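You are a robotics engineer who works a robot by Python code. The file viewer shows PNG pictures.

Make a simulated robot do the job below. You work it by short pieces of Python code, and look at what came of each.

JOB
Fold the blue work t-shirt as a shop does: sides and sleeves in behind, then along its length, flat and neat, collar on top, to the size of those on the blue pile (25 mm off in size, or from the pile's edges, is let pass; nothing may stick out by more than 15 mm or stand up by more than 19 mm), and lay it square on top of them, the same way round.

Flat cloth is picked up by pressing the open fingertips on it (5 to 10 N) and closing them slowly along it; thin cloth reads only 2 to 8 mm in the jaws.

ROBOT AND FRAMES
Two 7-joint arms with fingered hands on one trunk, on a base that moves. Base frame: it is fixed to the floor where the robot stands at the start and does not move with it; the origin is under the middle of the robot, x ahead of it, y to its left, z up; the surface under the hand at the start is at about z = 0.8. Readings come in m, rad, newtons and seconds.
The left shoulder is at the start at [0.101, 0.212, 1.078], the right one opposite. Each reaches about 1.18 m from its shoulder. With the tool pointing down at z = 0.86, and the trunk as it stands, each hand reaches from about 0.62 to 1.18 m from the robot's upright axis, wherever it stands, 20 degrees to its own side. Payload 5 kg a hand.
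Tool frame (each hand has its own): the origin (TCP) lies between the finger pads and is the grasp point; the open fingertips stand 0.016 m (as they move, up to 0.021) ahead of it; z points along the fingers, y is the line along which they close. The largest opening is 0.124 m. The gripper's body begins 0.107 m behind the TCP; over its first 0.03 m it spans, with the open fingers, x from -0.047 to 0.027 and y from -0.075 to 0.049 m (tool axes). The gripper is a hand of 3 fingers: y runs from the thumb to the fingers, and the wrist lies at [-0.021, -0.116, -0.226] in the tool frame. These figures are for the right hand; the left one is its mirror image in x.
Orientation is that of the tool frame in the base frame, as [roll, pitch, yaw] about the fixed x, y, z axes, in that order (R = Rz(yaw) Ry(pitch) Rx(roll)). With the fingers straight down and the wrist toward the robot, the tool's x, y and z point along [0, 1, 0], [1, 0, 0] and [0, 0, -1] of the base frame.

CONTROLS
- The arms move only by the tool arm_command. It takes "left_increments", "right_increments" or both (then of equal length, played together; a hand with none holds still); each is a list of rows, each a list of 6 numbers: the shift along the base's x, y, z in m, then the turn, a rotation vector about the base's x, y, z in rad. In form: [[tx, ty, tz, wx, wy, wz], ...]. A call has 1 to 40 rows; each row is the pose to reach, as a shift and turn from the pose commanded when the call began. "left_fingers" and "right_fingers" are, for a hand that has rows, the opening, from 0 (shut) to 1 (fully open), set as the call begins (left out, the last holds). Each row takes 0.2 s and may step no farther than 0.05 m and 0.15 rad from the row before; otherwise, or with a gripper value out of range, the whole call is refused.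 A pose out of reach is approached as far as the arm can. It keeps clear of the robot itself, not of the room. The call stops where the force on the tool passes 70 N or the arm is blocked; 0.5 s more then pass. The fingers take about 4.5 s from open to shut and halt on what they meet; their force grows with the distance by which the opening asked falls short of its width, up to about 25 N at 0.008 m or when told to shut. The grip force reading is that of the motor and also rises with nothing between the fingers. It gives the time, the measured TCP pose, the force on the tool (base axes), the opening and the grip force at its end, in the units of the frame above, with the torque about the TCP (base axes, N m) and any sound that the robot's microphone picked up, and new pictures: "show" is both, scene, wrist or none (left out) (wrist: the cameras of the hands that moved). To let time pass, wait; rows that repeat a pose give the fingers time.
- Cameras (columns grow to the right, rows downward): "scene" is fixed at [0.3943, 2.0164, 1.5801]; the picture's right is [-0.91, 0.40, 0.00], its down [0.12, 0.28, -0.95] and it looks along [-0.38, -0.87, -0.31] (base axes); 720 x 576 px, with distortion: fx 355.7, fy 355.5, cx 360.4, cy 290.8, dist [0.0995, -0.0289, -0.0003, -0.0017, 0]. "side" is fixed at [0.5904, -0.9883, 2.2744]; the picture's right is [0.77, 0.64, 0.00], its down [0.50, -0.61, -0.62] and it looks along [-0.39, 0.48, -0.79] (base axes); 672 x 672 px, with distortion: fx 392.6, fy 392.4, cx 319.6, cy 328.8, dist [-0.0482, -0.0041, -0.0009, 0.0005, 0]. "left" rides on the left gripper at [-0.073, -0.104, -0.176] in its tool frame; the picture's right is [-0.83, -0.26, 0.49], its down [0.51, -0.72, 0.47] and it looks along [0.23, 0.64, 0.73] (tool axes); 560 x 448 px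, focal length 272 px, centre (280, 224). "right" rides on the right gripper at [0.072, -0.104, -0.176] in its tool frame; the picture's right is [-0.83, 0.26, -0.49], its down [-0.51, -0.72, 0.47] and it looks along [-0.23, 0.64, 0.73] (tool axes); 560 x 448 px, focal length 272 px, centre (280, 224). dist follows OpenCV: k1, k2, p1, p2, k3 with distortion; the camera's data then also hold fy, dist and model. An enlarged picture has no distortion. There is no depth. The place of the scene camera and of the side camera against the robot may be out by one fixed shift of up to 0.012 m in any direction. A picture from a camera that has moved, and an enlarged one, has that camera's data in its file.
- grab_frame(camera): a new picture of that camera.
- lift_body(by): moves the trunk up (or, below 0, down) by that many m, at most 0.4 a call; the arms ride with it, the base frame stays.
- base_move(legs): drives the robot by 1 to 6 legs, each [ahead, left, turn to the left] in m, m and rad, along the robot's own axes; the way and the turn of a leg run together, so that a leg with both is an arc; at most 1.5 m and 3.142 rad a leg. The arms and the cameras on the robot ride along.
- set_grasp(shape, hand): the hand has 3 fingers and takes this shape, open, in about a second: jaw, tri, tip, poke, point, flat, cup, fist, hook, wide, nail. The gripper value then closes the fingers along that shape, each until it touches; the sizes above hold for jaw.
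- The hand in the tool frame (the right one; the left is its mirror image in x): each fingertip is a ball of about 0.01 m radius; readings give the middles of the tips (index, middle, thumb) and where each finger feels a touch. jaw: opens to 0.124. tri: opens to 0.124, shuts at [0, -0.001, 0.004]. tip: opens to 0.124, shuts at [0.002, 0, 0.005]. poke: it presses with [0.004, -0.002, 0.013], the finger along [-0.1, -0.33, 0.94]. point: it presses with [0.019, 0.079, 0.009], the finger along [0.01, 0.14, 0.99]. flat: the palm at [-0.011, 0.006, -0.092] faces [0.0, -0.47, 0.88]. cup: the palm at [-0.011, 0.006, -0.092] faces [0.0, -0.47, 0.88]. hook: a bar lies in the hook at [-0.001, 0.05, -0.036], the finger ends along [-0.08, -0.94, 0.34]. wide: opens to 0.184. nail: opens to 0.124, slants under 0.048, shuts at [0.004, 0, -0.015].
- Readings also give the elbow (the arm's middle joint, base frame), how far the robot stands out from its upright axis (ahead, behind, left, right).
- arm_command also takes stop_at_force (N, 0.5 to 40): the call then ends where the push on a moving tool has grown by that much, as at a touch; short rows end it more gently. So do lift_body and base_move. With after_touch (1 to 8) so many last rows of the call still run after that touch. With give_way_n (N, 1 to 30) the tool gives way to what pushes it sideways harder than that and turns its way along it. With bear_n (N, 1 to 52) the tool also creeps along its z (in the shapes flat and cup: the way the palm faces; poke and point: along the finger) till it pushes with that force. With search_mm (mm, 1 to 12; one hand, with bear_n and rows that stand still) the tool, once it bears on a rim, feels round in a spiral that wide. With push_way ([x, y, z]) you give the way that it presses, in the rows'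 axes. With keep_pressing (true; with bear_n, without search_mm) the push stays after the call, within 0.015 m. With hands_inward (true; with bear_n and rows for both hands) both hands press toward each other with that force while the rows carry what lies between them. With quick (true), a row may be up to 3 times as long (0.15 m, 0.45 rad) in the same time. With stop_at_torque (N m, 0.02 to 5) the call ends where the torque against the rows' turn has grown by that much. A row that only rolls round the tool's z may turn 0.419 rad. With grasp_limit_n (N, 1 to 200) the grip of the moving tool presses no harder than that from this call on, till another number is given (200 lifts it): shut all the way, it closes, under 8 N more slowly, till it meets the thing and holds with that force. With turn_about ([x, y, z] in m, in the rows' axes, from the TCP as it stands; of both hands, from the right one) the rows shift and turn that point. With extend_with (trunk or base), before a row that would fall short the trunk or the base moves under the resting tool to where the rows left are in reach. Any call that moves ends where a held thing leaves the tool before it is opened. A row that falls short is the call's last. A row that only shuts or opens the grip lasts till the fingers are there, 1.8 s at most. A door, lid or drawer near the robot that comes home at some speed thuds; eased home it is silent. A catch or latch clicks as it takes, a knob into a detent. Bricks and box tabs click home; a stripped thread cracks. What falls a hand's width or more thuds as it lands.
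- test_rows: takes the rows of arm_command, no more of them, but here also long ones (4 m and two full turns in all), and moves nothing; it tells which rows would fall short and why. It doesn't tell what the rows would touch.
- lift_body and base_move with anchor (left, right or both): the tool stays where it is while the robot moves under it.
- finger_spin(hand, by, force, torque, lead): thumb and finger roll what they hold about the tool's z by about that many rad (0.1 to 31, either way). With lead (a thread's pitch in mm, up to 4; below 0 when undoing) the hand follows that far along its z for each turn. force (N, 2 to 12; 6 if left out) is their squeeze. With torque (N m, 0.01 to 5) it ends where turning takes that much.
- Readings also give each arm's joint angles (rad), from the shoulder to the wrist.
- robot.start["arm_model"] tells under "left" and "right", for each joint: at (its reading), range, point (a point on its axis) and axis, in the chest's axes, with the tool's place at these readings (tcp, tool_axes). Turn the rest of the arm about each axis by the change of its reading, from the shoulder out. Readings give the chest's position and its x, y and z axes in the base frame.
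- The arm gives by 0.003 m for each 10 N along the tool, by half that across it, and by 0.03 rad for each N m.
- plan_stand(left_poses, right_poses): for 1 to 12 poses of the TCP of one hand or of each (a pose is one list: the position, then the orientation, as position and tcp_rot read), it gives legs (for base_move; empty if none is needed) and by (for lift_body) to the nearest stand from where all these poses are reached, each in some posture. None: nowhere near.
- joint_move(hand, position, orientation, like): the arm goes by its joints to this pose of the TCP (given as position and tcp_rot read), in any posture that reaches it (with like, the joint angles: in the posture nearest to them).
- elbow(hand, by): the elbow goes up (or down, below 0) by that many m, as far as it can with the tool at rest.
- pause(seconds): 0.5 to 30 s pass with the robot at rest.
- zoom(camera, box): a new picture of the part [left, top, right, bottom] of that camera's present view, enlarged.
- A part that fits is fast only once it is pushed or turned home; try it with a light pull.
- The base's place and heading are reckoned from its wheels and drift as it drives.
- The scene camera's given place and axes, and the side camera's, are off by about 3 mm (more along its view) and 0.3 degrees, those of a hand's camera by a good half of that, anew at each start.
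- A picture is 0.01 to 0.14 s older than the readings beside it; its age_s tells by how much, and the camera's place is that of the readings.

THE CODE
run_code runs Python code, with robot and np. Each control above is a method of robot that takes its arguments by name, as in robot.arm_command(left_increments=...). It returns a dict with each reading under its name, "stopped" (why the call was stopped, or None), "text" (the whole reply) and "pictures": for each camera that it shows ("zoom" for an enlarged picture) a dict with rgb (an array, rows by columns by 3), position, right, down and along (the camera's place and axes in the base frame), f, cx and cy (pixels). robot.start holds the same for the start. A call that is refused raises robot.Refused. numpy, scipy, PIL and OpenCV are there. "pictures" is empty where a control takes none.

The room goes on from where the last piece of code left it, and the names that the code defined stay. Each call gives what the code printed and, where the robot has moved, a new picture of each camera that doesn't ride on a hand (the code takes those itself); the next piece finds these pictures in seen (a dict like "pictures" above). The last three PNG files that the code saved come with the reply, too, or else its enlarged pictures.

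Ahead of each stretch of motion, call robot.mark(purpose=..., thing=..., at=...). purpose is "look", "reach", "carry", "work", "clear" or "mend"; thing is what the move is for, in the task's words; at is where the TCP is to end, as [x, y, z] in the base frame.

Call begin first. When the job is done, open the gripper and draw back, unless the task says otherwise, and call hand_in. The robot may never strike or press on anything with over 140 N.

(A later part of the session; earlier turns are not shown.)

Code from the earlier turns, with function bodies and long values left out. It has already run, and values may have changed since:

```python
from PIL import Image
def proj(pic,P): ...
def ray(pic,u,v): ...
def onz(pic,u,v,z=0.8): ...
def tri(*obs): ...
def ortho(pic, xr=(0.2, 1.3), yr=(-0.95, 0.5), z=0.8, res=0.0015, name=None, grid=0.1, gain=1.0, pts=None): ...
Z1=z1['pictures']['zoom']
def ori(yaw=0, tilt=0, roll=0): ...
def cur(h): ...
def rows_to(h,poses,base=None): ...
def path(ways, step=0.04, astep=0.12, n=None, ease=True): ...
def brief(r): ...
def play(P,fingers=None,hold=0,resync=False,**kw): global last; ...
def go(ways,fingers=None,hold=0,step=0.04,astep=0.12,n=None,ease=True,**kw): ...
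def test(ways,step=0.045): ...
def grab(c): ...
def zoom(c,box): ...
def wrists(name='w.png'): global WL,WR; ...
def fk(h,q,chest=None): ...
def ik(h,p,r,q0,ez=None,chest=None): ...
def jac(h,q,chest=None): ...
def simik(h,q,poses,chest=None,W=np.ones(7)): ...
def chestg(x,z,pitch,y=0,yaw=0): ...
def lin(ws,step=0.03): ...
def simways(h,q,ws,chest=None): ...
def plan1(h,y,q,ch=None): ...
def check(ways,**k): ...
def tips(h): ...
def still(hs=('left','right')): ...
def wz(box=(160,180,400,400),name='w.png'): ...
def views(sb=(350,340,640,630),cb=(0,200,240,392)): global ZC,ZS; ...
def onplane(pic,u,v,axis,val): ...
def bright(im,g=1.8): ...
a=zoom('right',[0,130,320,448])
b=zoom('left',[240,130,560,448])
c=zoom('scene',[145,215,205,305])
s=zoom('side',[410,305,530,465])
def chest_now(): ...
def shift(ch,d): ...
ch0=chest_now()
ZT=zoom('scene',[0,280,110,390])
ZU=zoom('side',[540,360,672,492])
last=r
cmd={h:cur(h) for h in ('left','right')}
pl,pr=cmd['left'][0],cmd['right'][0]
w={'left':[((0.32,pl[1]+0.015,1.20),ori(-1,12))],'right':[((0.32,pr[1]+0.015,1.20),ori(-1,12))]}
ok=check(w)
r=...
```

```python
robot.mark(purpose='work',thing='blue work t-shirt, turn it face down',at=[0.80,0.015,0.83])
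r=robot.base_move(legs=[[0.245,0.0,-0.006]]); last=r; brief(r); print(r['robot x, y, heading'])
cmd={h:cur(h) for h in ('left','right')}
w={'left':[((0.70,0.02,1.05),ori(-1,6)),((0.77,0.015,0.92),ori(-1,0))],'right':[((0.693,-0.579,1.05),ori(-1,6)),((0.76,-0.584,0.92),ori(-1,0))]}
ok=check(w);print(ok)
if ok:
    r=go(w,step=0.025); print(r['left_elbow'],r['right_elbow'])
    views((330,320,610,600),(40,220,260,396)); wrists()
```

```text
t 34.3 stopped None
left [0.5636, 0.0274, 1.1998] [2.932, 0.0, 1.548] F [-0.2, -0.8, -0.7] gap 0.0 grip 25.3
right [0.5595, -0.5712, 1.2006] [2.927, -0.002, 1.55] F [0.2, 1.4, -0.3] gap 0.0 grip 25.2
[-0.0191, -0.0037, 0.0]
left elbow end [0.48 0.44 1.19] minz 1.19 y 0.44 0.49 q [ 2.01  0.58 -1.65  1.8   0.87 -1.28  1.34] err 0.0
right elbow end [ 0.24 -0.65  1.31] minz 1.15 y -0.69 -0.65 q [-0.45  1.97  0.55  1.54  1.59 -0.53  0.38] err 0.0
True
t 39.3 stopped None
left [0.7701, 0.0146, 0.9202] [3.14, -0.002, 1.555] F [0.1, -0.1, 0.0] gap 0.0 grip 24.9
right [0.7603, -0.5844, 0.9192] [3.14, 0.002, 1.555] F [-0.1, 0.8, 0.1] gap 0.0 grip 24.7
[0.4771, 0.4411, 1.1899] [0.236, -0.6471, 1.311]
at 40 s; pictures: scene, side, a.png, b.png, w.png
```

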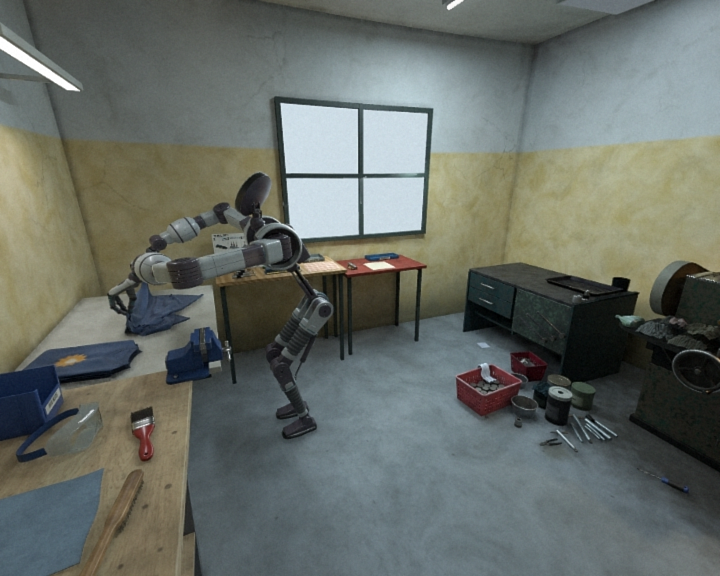

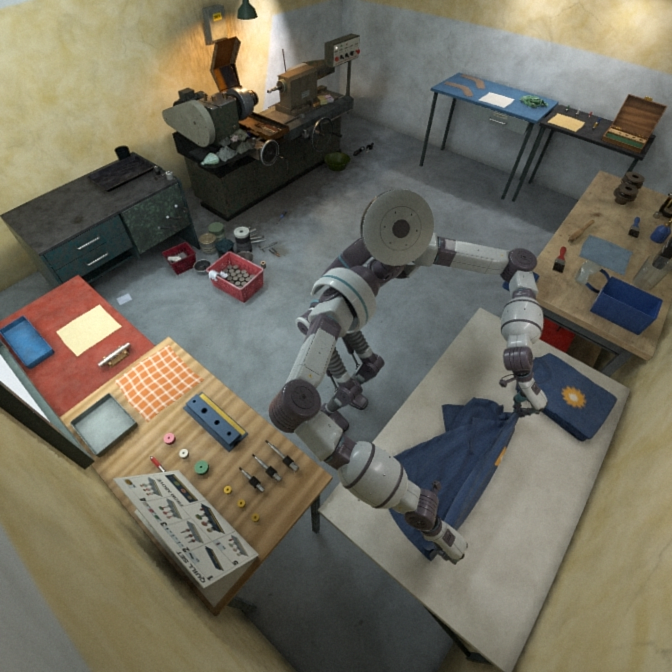

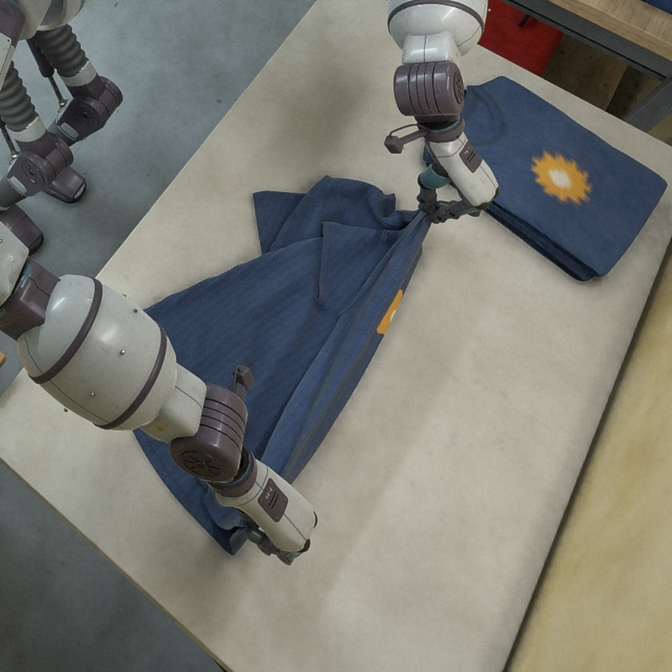

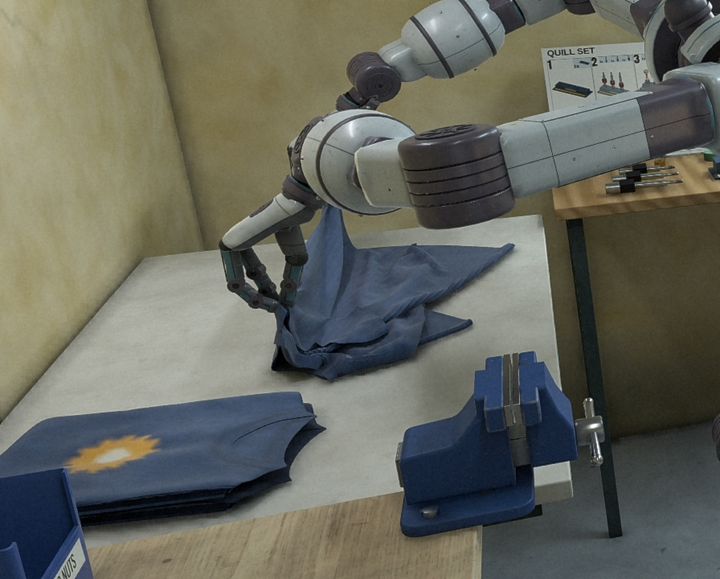

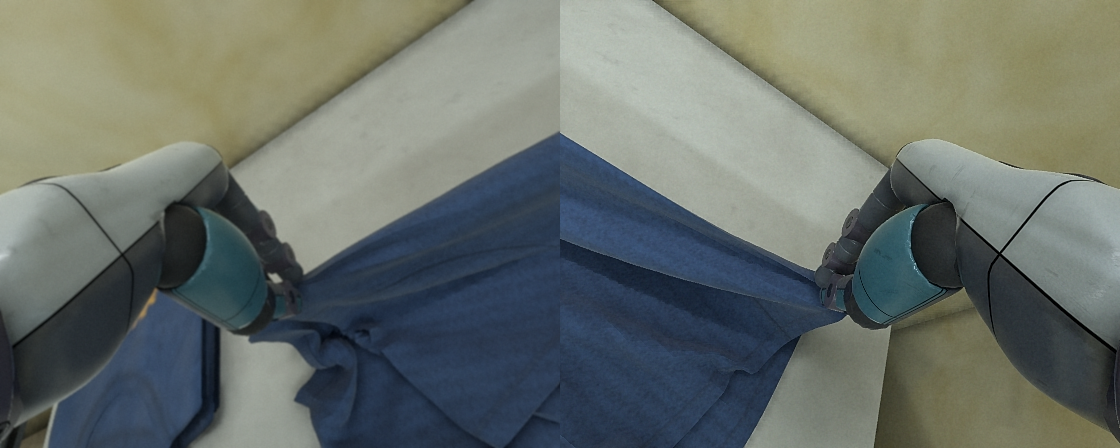

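```python
w={'left':[((0.66,0.022,1.12),ori(-1,10)),((0.565,0.028,1.33),ori(-1,18))],'right':[((0.657,-0.577,1.12),ori(-1,10)),((0.565,-0.571,1.33),ori(-1,18))]}
ok=check(w);print(ok)
if ok:
    robot.mark(purpose='mend',thing='blue work t-shirt, shake out the bunched shoulder',at=[0.32,0.03,1.33])
    r=go(w,step=0.03)
    r=robot.base_move(legs=[[-0.245,0.0,0.0]]); last=r; brief(r); print(r['robot x, y, heading'])
    cmd={h:cur(h) for h in ('left','right')}
    views((280,280,560,560),(120,180,300,380)); wrists()
```

```text
left elbow end [0.41 0.48 1.4 ] minz 1.19 y 0.44 0.49 q [ 2.53  0.68 -1.29  2.24  1.24 -1.76  1.47] err 0.0
right elbow end [ 0.07 -0.69  1.21] minz 1.19 y -0.69 -0.65 q [ 0.32  1.5   0.94  1.94  1.45 -1.39  0.33] err 0.0
True
t 44.3 stopped None
left [0.5656, 0.0273, 1.3295] [2.831, 0.0, 1.555] F [0.0, -0.9, -0.3] gap 0.0 grip 24.9
right [0.5656, -0.5711, 1.3291] [2.833, 0.003, 1.552] F [0.4, 0.6, -0.2] gap 0.0 grip 24.9
t 47.3 stopped None
left [0.3185, 0.029, 1.3289] [2.827, 0.003, 1.557] F [-0.1, -0.9, -0.6] gap 0.0 grip 24.5
right [0.3204, -0.5698, 1.3287] [2.827, 0.002, 1.554] F [0.3, 0.9, 0.3] gap 0.0 grip 25.1
[-0.2689, 0.0002, 0.001]
at 51 s; pictures: scene, side, a.png, b.png, w.png
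```

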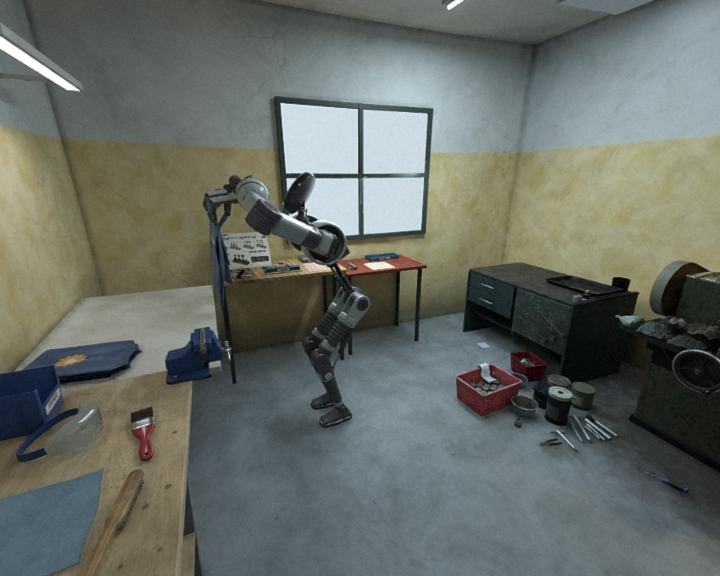

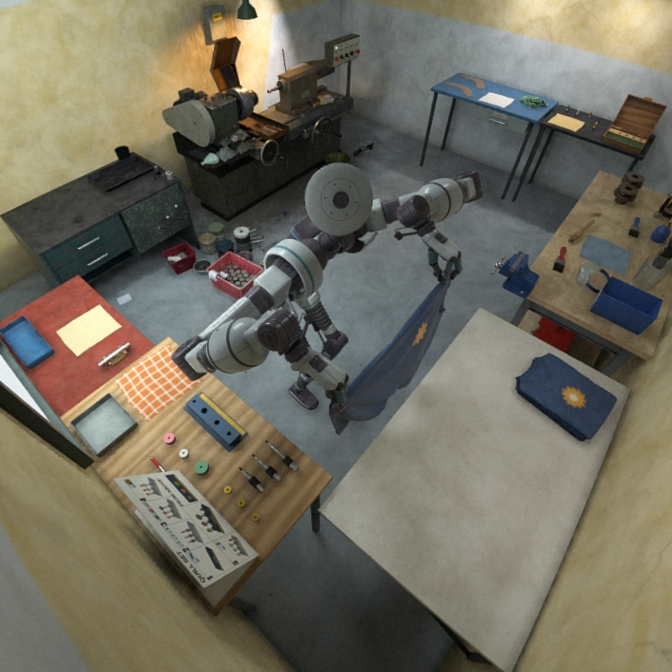

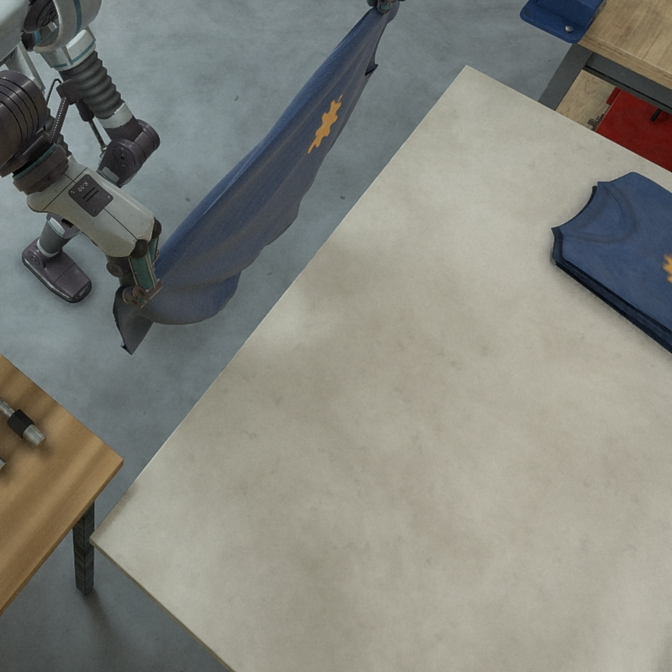

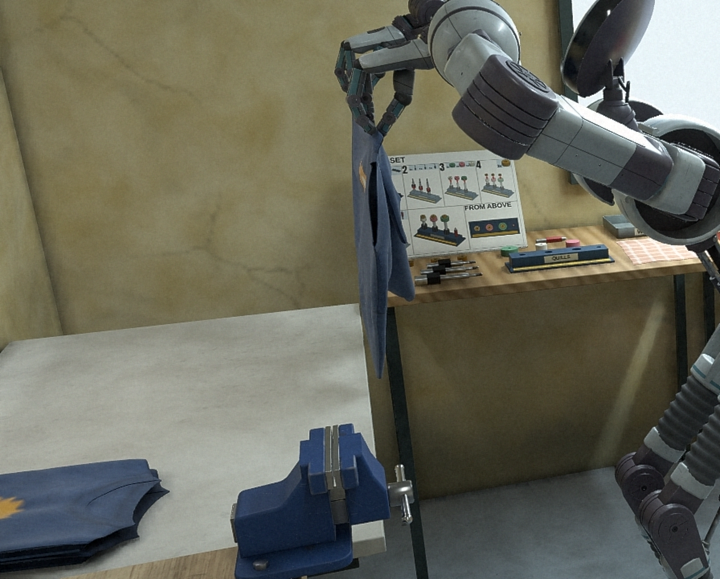

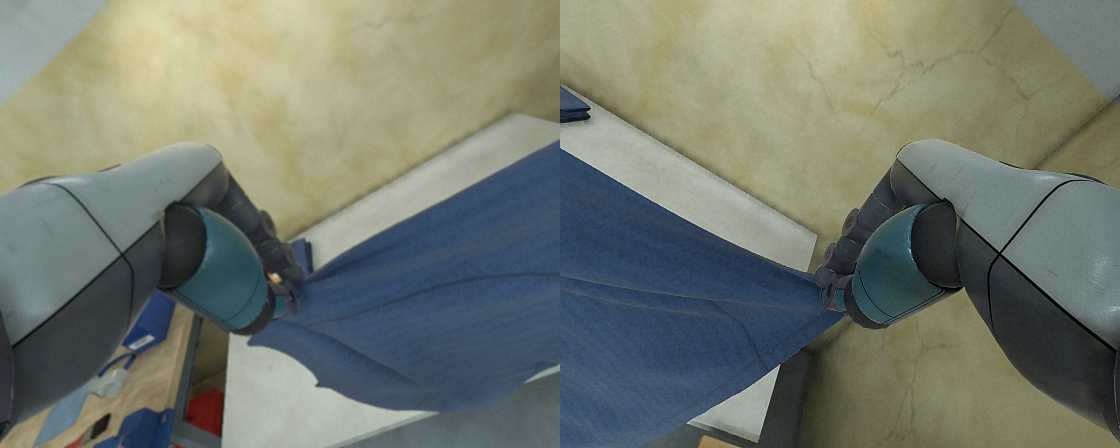

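```python
w={'left':[((0.325,0.029,1.10),ori(-1,10)),((0.42,0.026,0.96),ori(-1,5)),((0.56,0.02,0.87),ori(-1,0))],
   'right':[((0.322,-0.57,1.10),ori(-1,10)),((0.413,-0.573,0.96),ori(-1,5)),((0.55,-0.579,0.87),ori(-1,0))]}
ok=check(w);print(ok)
if ok:
    robot.mark(purpose='work',thing='blue work t-shirt, turn it face down',at=[0.80,0.018,0.83])
    r=go(w,step=0.026); print(r['left_elbow'],r['right_elbow'])
    views((310,320,570,580),(100,220,280,400)); wrists()
```

```text
left elbow end [0.23 0.43 1.17] minz 1.17 y 0.43 0.5 q [ 1.96  0.54 -1.69  1.68  0.83 -1.18  1.31] err 0.0
right elbow end [ 0.05 -0.61  1.32] minz 1.09 y -0.69 -0.61 q [-0.55  2.12  0.46  1.42  1.76 -0.36  0.34] err 0.0
True
t 57.4 stopped None
left [0.5588, 0.0204, 0.8709] [3.138, -0.002, 1.557] F [-0.6, -0.7, -0.4] gap 0.0 grip 25.1
right [0.5486, -0.5785, 0.8707] [3.14, -0.005, 1.557] F [-0.7, 0.9, -0.1] gap 0.0 grip 25.5
[0.2339, 0.4261, 1.1711] [0.0499, -0.615, 1.3191]
at 58 s; pictures: scene, side, a.png, b.png, w.png
```

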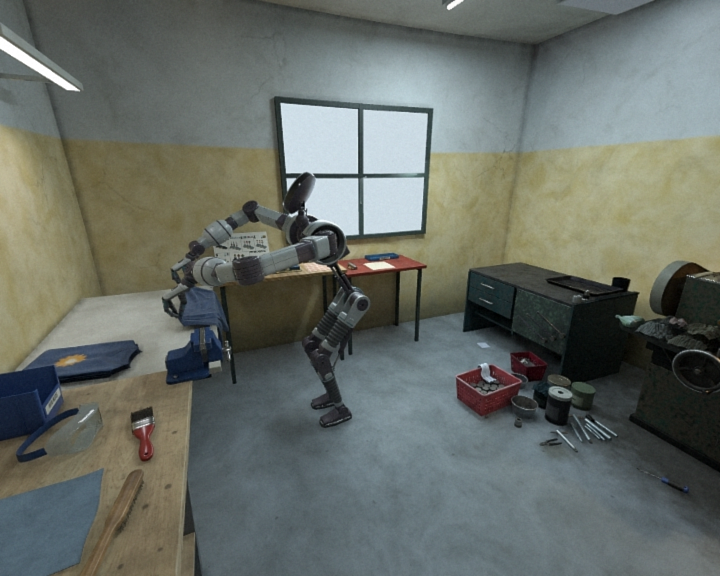

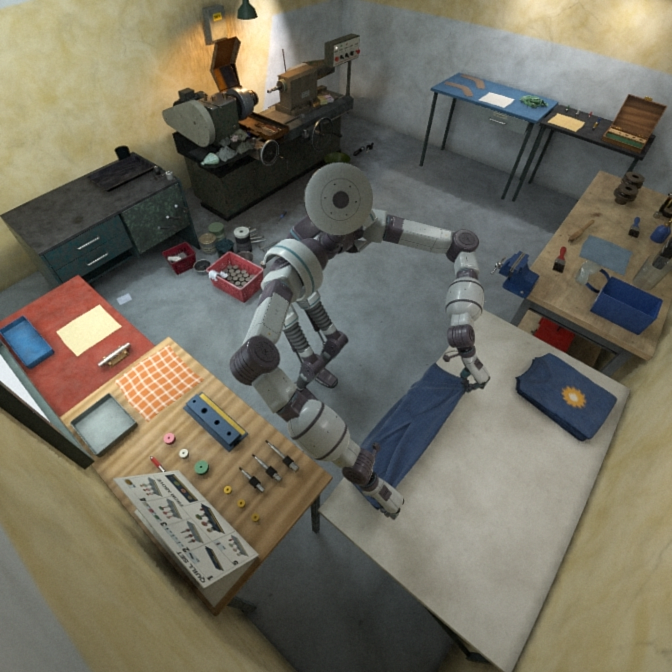

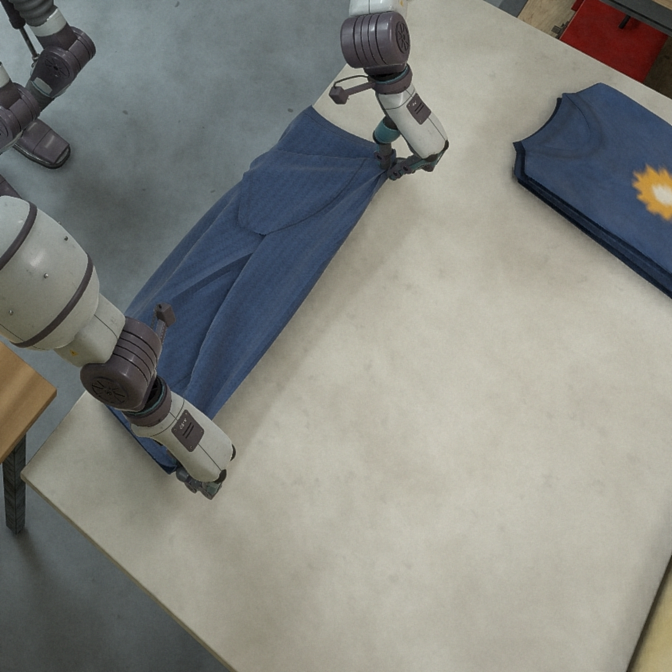

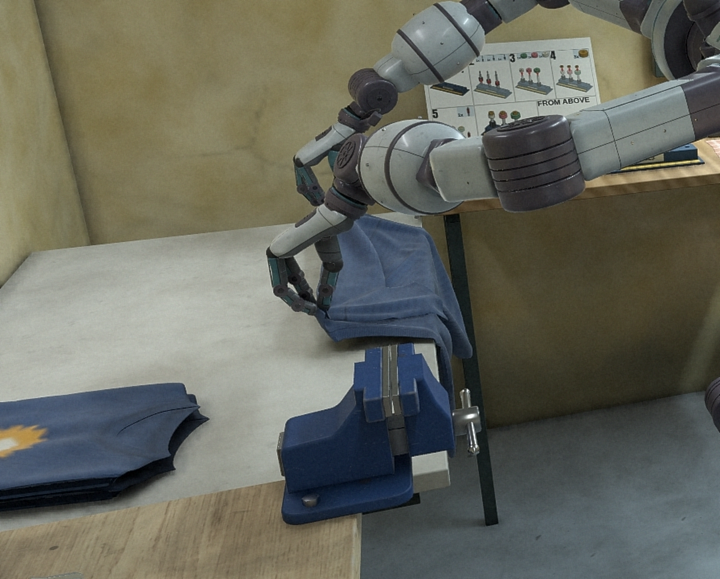

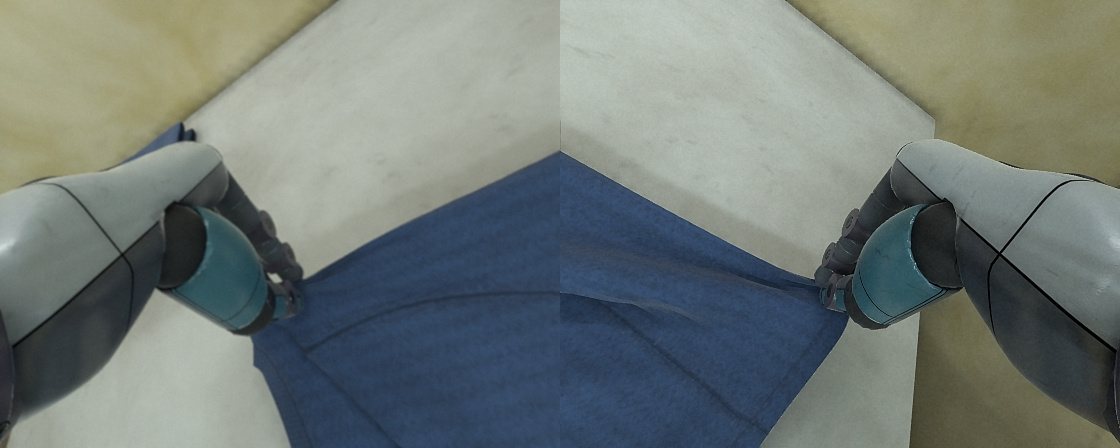

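```python
robot.mark(purpose='work',thing='blue work t-shirt, turn it face down',at=[0.82,0.018,0.825])
r=robot.base_move(legs=[[0.22,0.0,0.0]]); last=r; brief(r); print(r['robot x, y, heading'])
cmd={h:cur(h) for h in ('left','right')}
pl,pr=cmd['left'][0],cmd['right'][0]
w={'left':[((0.825,pl[1],0.826),ori(-1,0))],'right':[((0.815,pr[1],0.826),ori(-1,0))]}
ok=check(w);print(ok)
if ok:
    r=go(w,step=0.02); print(r['left_elbow'],r['right_elbow'])
    views((330,330,600,600),(50,240,250,400)); wrists()
```

```text
t 60.6 stopped None
left [0.7806, 0.0163, 0.8708] [3.138, -0.002, 1.552] F [-0.4, -0.4, -0.4] gap 0.0 grip 24.9
right [0.7682, -0.5823, 0.8711] [3.141, 0.0, 1.553] F [-0.3, 0.6, -0.4] gap 0.0 grip 25.0
[-0.0453, 0.0036, -0.003]
left elbow end [0.47 0.4  1.15] minz 1.15 y 0.4 0.42 q [ 1.91  0.48 -1.7   1.51  0.82 -1.08  1.26] err 0.0
right elbow end [ 0.32 -0.59  1.28] minz 1.28 y -0.61 -0.59 q [-0.78  2.19  0.63  1.23  1.9  -0.35  0.18] err 0.0
True
t 63.1 stopped None
left [0.8253, 0.0162, 0.8256] [3.138, 0.0, 1.552] F [-0.2, -0.4, 0.1] gap 0.0 grip 25.3
right [0.8155, -0.5819, 0.8259] [-3.14, 0.0, 1.553] F [-0.2, 0.3, 0.2] gap 0.0 grip 25.1
[0.4659, 0.397, 1.148] [0.3188, -0.5911, 1.278]
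at 64 s; pictures: scene, side, a.png, b.png, w.png
```

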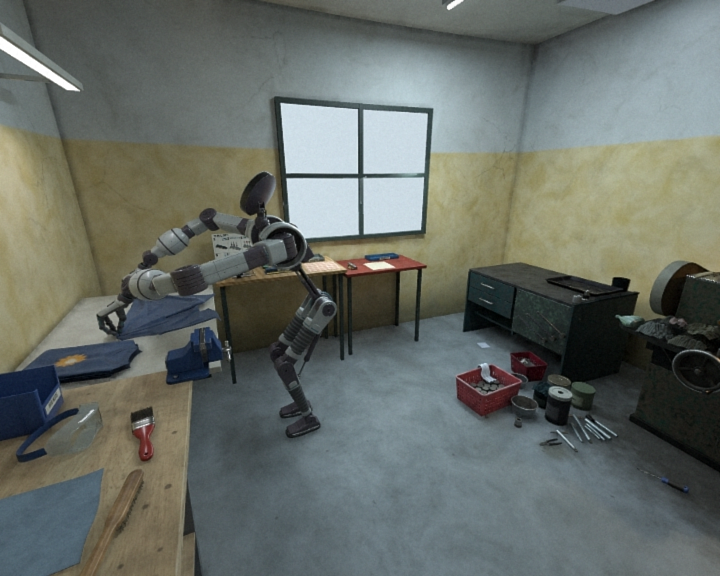

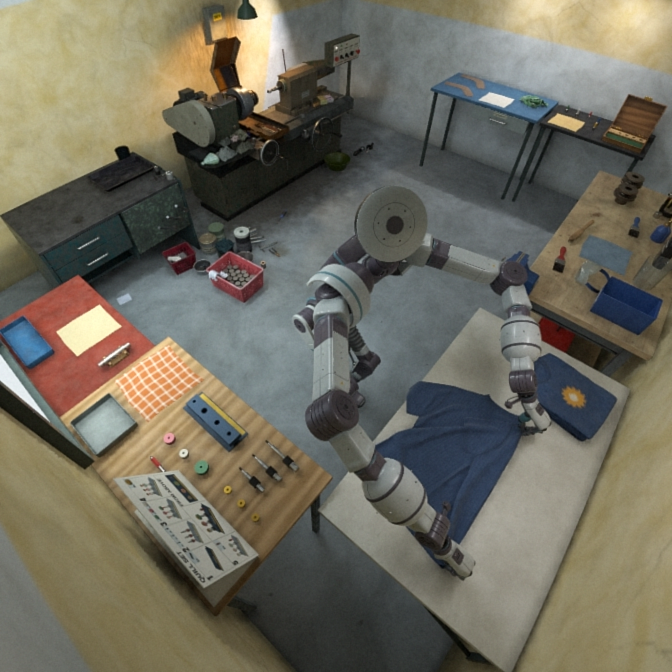

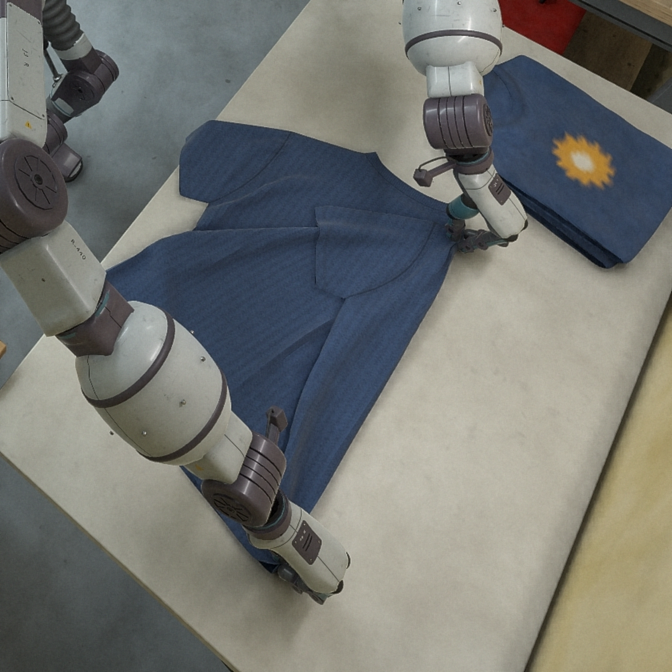

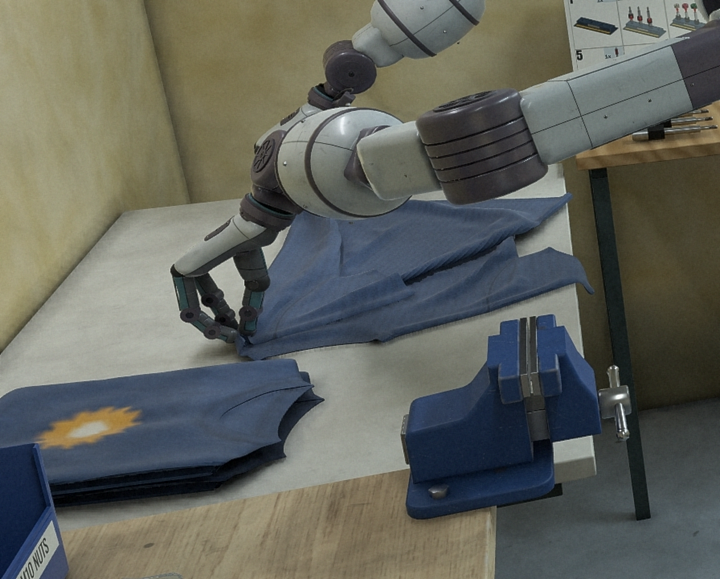

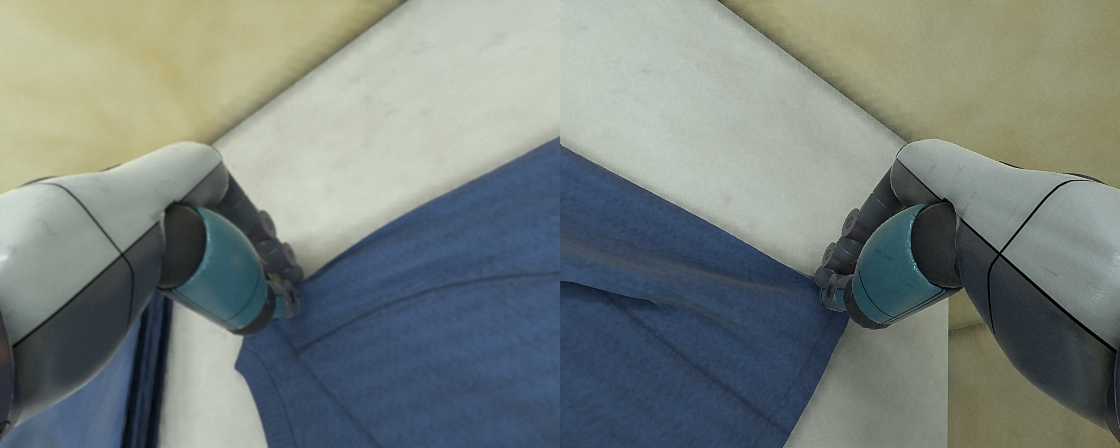

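```python
OFF=np.array([0.004,0.007,-0.005])   # fixed cameras -> arm frame
def adj(pic):
    p=dict(pic); p['position']=pic['position']+OFF; return p
ortho(adj(ZS),xr=(0.28,1.15),yr=(-0.75,0.2),z=0.806,res=0.001,grid=0.05,gain=1.6,name='o1.png')
a=ortho(WL,xr=(0.6,0.95),yr=(-0.3,0.12),z=0.808,res=0.0008,grid=0.05,gain=1.6,pts=tips('left'))
b=ortho(WR,xr=(0.6,0.95),yr=(-0.7,-0.28),z=0.808,res=0.0008,grid=0.05,gain=1.6,pts=tips('right'))
Image.fromarray(np.hstack([a,b])).save('o2.png')
```

```text
at 64 s; pictures: o1.png, o2.png
```

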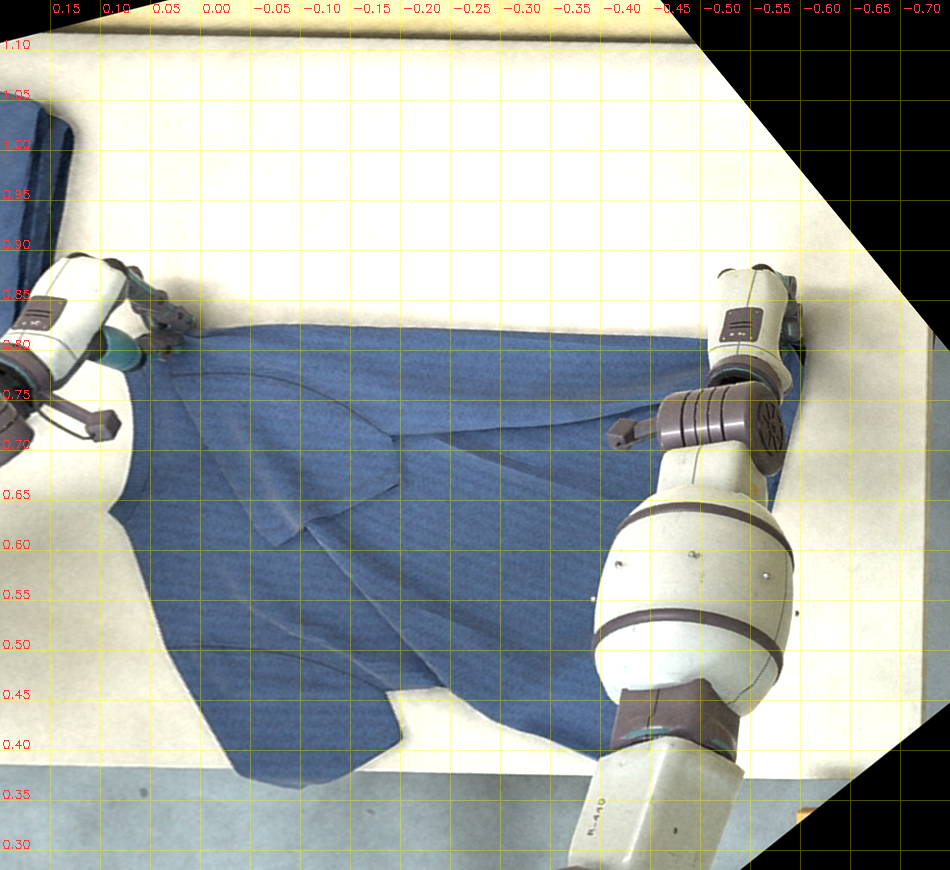

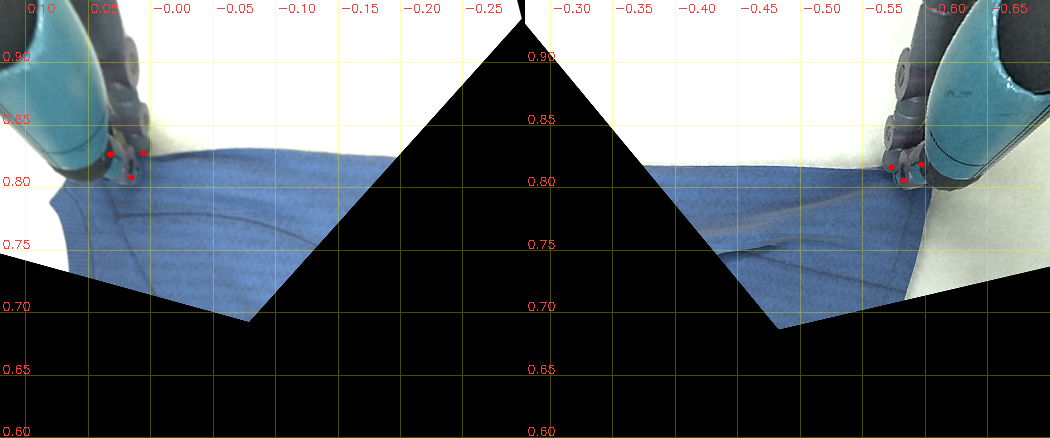

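```python
robot.mark(purpose='clear',thing='blue work t-shirt',at=[0.825,0.016,0.85])
r=play(still(),fingers=0.28,hold=2)
w={'left':[((0.82,0.014,0.875),ori(-1,0)),((0.70,-0.06,0.885),ori(-6,0)),((0.646,-0.083,0.85),ori(-8,0))],
   'right':[((0.812,-0.582,0.875),ori(-1,0)),((0.75,-0.568,0.88),ori(6,0)),((0.725,-0.562,0.85),ori(10,0))]}
ok=check(w);print(ok)
if ok:
    robot.mark(purpose='reach',thing='blue work t-shirt, far sleeve tip and far hem corner',at=[0.646,-0.083,0.82])
    r=go(w,step=0.03); print(r['left_elbow'],r['right_elbow'])
    wrists(); views((330,330,600,600),(50,240,250,400))
    a=ortho(WL,xr=(0.52,0.87),yr=(-0.3,0.12),z=0.809,res=0.0008,grid=0.05,gain=1.6,pts=tips('left'))
    b=ortho(WR,xr=(0.52,0.87),yr=(-0.7,-0.28),z=0.806,res=0.0008,grid=0.05,gain=1.6,pts=tips('right'))
    Image.fromarray(np.hstack([a,b])).save('b.png')
```

```text
t 65.1 stopped None
left [0.8254, 0.0165, 0.8256] [3.138, -0.002, 1.552] F [0.1, 0.0, 0.0] gap 0.0346 grip 0.1
right [0.8156, -0.5821, 0.8248] [-3.14, 0.0, 1.553] F [-0.2, -0.2, 0.2] gap 0.0349 grip 0.0
left elbow end [0.47 0.39 1.15] minz 1.15 y 0.39 0.41 q [ 1.92  0.45 -1.73  1.93  0.72 -1.32  1.5 ] err 0.0
right elbow end [ 0.23 -0.64  1.29] minz 1.29 y -0.64 -0.59 q [-0.6   1.99  0.57  1.51  1.79 -0.39  0.04] err 0.0
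True
t 67.9 stopped None
left [0.6462, -0.0832, 0.8499] [3.14, -0.002, 1.433] F [0.0, 0.1, 0.1] gap 0.0346 grip 0.0
right [0.7253, -0.562, 0.8495] [3.14, -0.002, 1.742] F [-0.1, -0.1, 0.0] gap 0.0353 grip 0.0
[0.472, 0.3861, 1.1509] [0.2299, -0.6439, 1.2909]
at 68 s; pictures: scene, side, w.png, a.png, b.png
```

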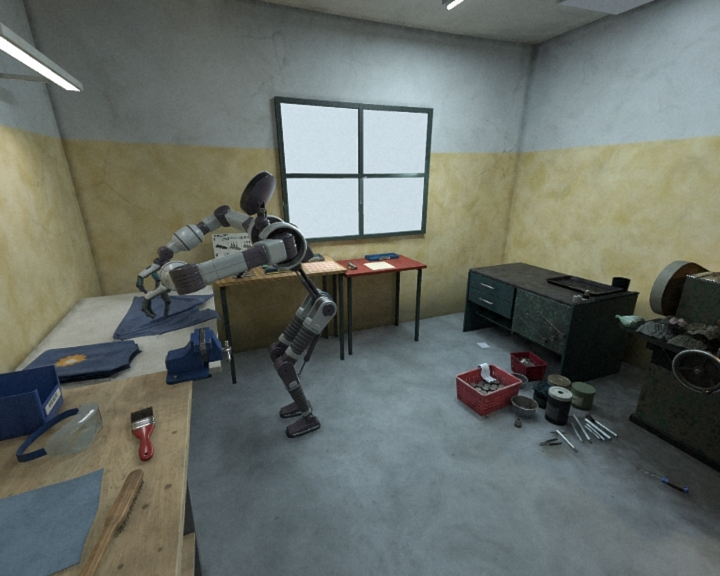

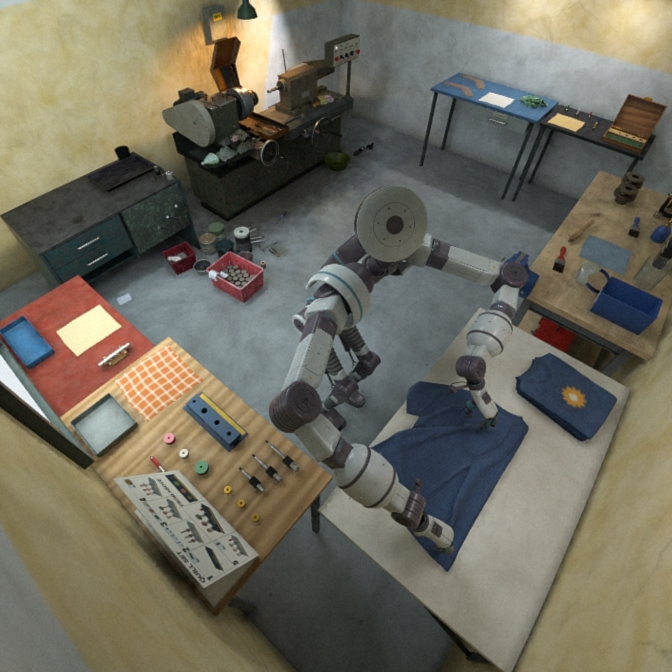

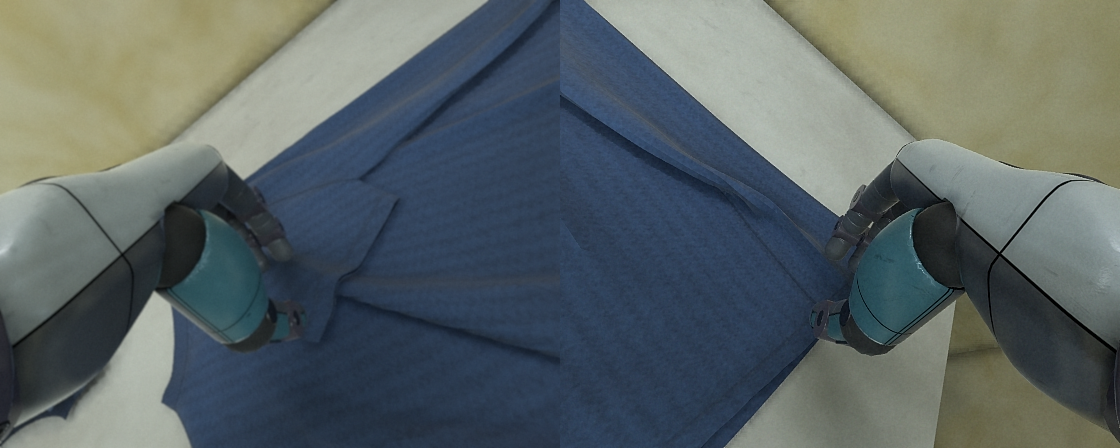

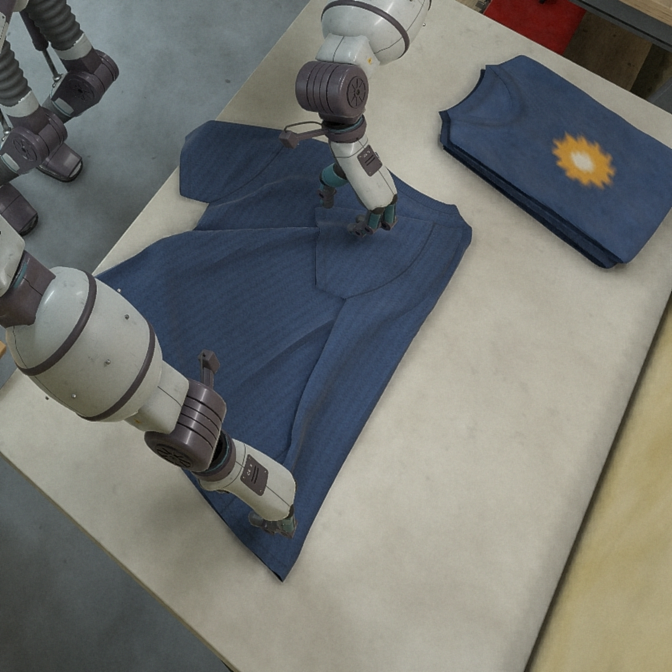

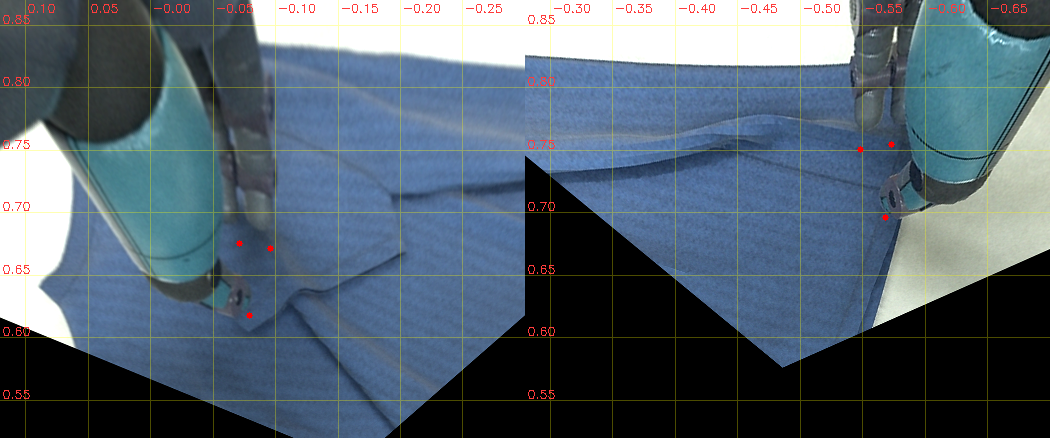

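```python
def pinch(ways,f=6,n=2,hold=6,shut=5):
    r=play(path(ways,n=n),hold=hold,bear_n=f,resync=True)
    if min(r[h+'_contact_force'][2] for h in ways)<f*0.6:
        r=play(still(list(ways)),hold=4,bear_n=f,resync=True)
    r=play(still(list(ways)),fingers=0.0,hold=shut,bear_n=f,resync=True)
    for h in ways: print(h,r[h+'_fingertips'])
    return r
robot.mark(purpose='reach',thing='blue work t-shirt, far sleeve tip and far hem corner',at=[0.649,-0.082,0.819])
r=pinch({'left':[((0.649,-0.082,0.833),ori(-8))],'right':[((0.724,-0.557,0.831),ori(10))]},f=5.5)
wrists(); wz(name='a.png')
```

```text
t 70.1 stopped None
left [0.6497, -0.0817, 0.8169] [3.138, 0.0, 1.433] F [0.4, 0.0, 4.1] gap 0.0353 grip 0.0
right [0.7245, -0.5567, 0.8149] [3.136, -0.002, 1.74] F [-0.1, -0.6, 5.6] gap 0.0353 grip 0.1
t 73.3 stopped None
left [0.65, -0.082, 0.8171] [3.138, 0.0, 1.433] F [0.6, 0.1, 5.0] gap 0.0 grip 24.9
right [0.7241, -0.5565, 0.8154] [3.14, -0.002, 1.742] F [-1.4, 0.3, 5.6] gap 0.0 grip 25.2
left [[-0.0078, 0.0058, 0.0053], [0.0148, 0.0031, 0.0041], [-0.0002, -0.0149, 0.0038]]
right [[0.0083, 0.0052, 0.006], [-0.0163, 0.0056, 0.0049], [-0.001, -0.012, 0.0054]]
at 73 s; pictures: scene, side, w.png, a.png
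```

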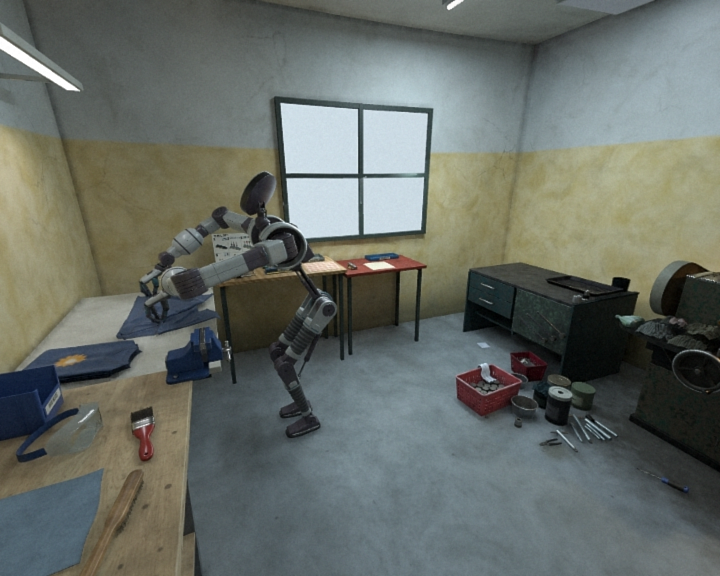

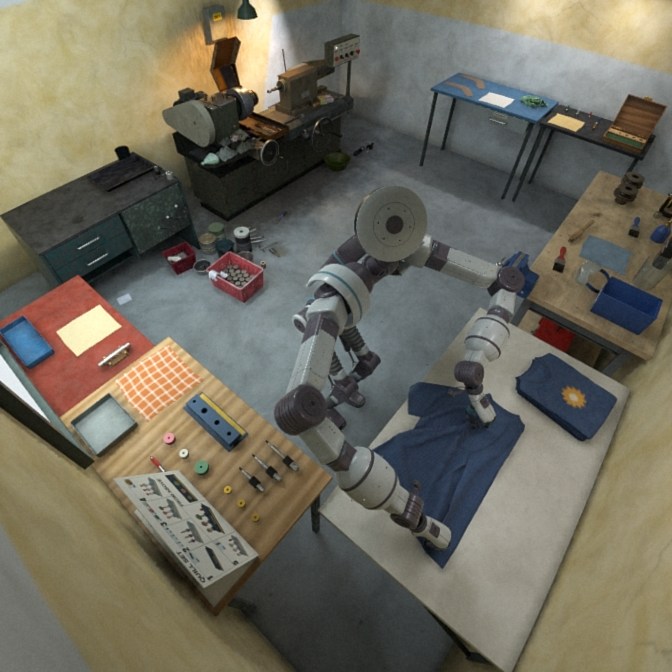

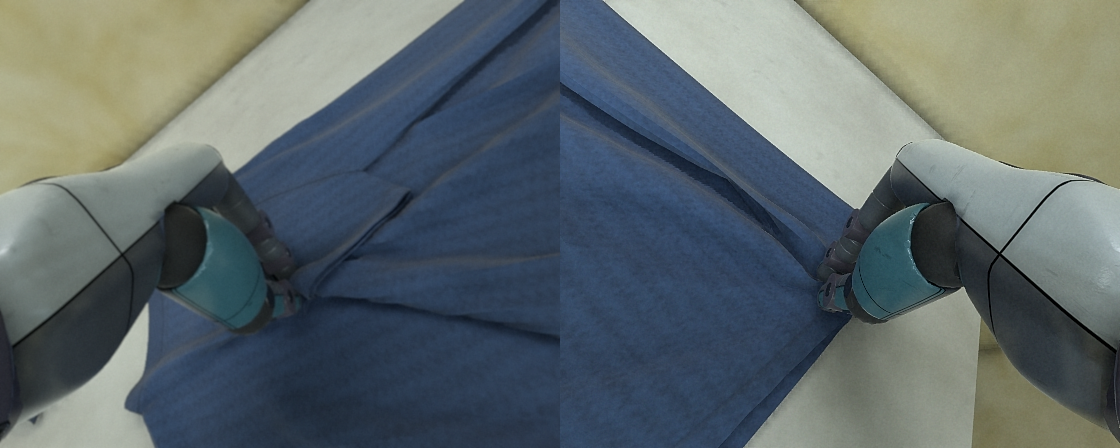

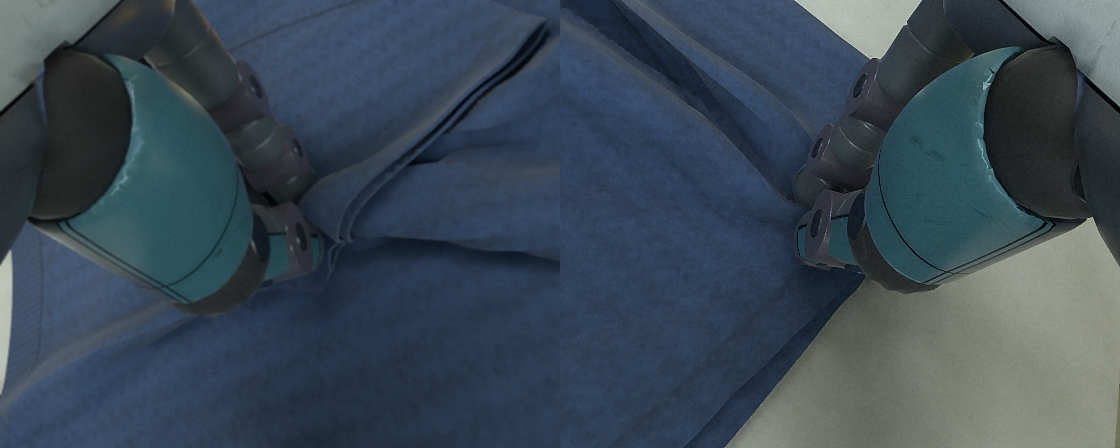

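```python
robot.mark(purpose='mend',thing='blue work t-shirt, open the far side to square the rolled hem',at=[1.04,-0.085,0.84])
w={'left':[((0.66,-0.082,0.865),ori(-7)),((0.70,-0.082,0.92),ori(-5))],'right':[((0.732,-0.559,0.845),ori(9)),((0.755,-0.563,0.872),ori(7))]}
r=go(w,step=0.022)
wrists(); views((370,370,570,570),(70,250,220,370))
```

```text
t 75.4 stopped None
left [0.6992, -0.0821, 0.9173] [-3.135, -0.002, 1.48] F [0.0, -0.1, -0.5] gap 0.0 grip 25.0
right [0.7558, -0.5634, 0.8699] [-3.14, 0.002, 1.693] F [-0.3, 0.7, 0.0] gap 0.0 grip 25.1
at 79 s; pictures: scene, side, w.png, a.png, b.png
```

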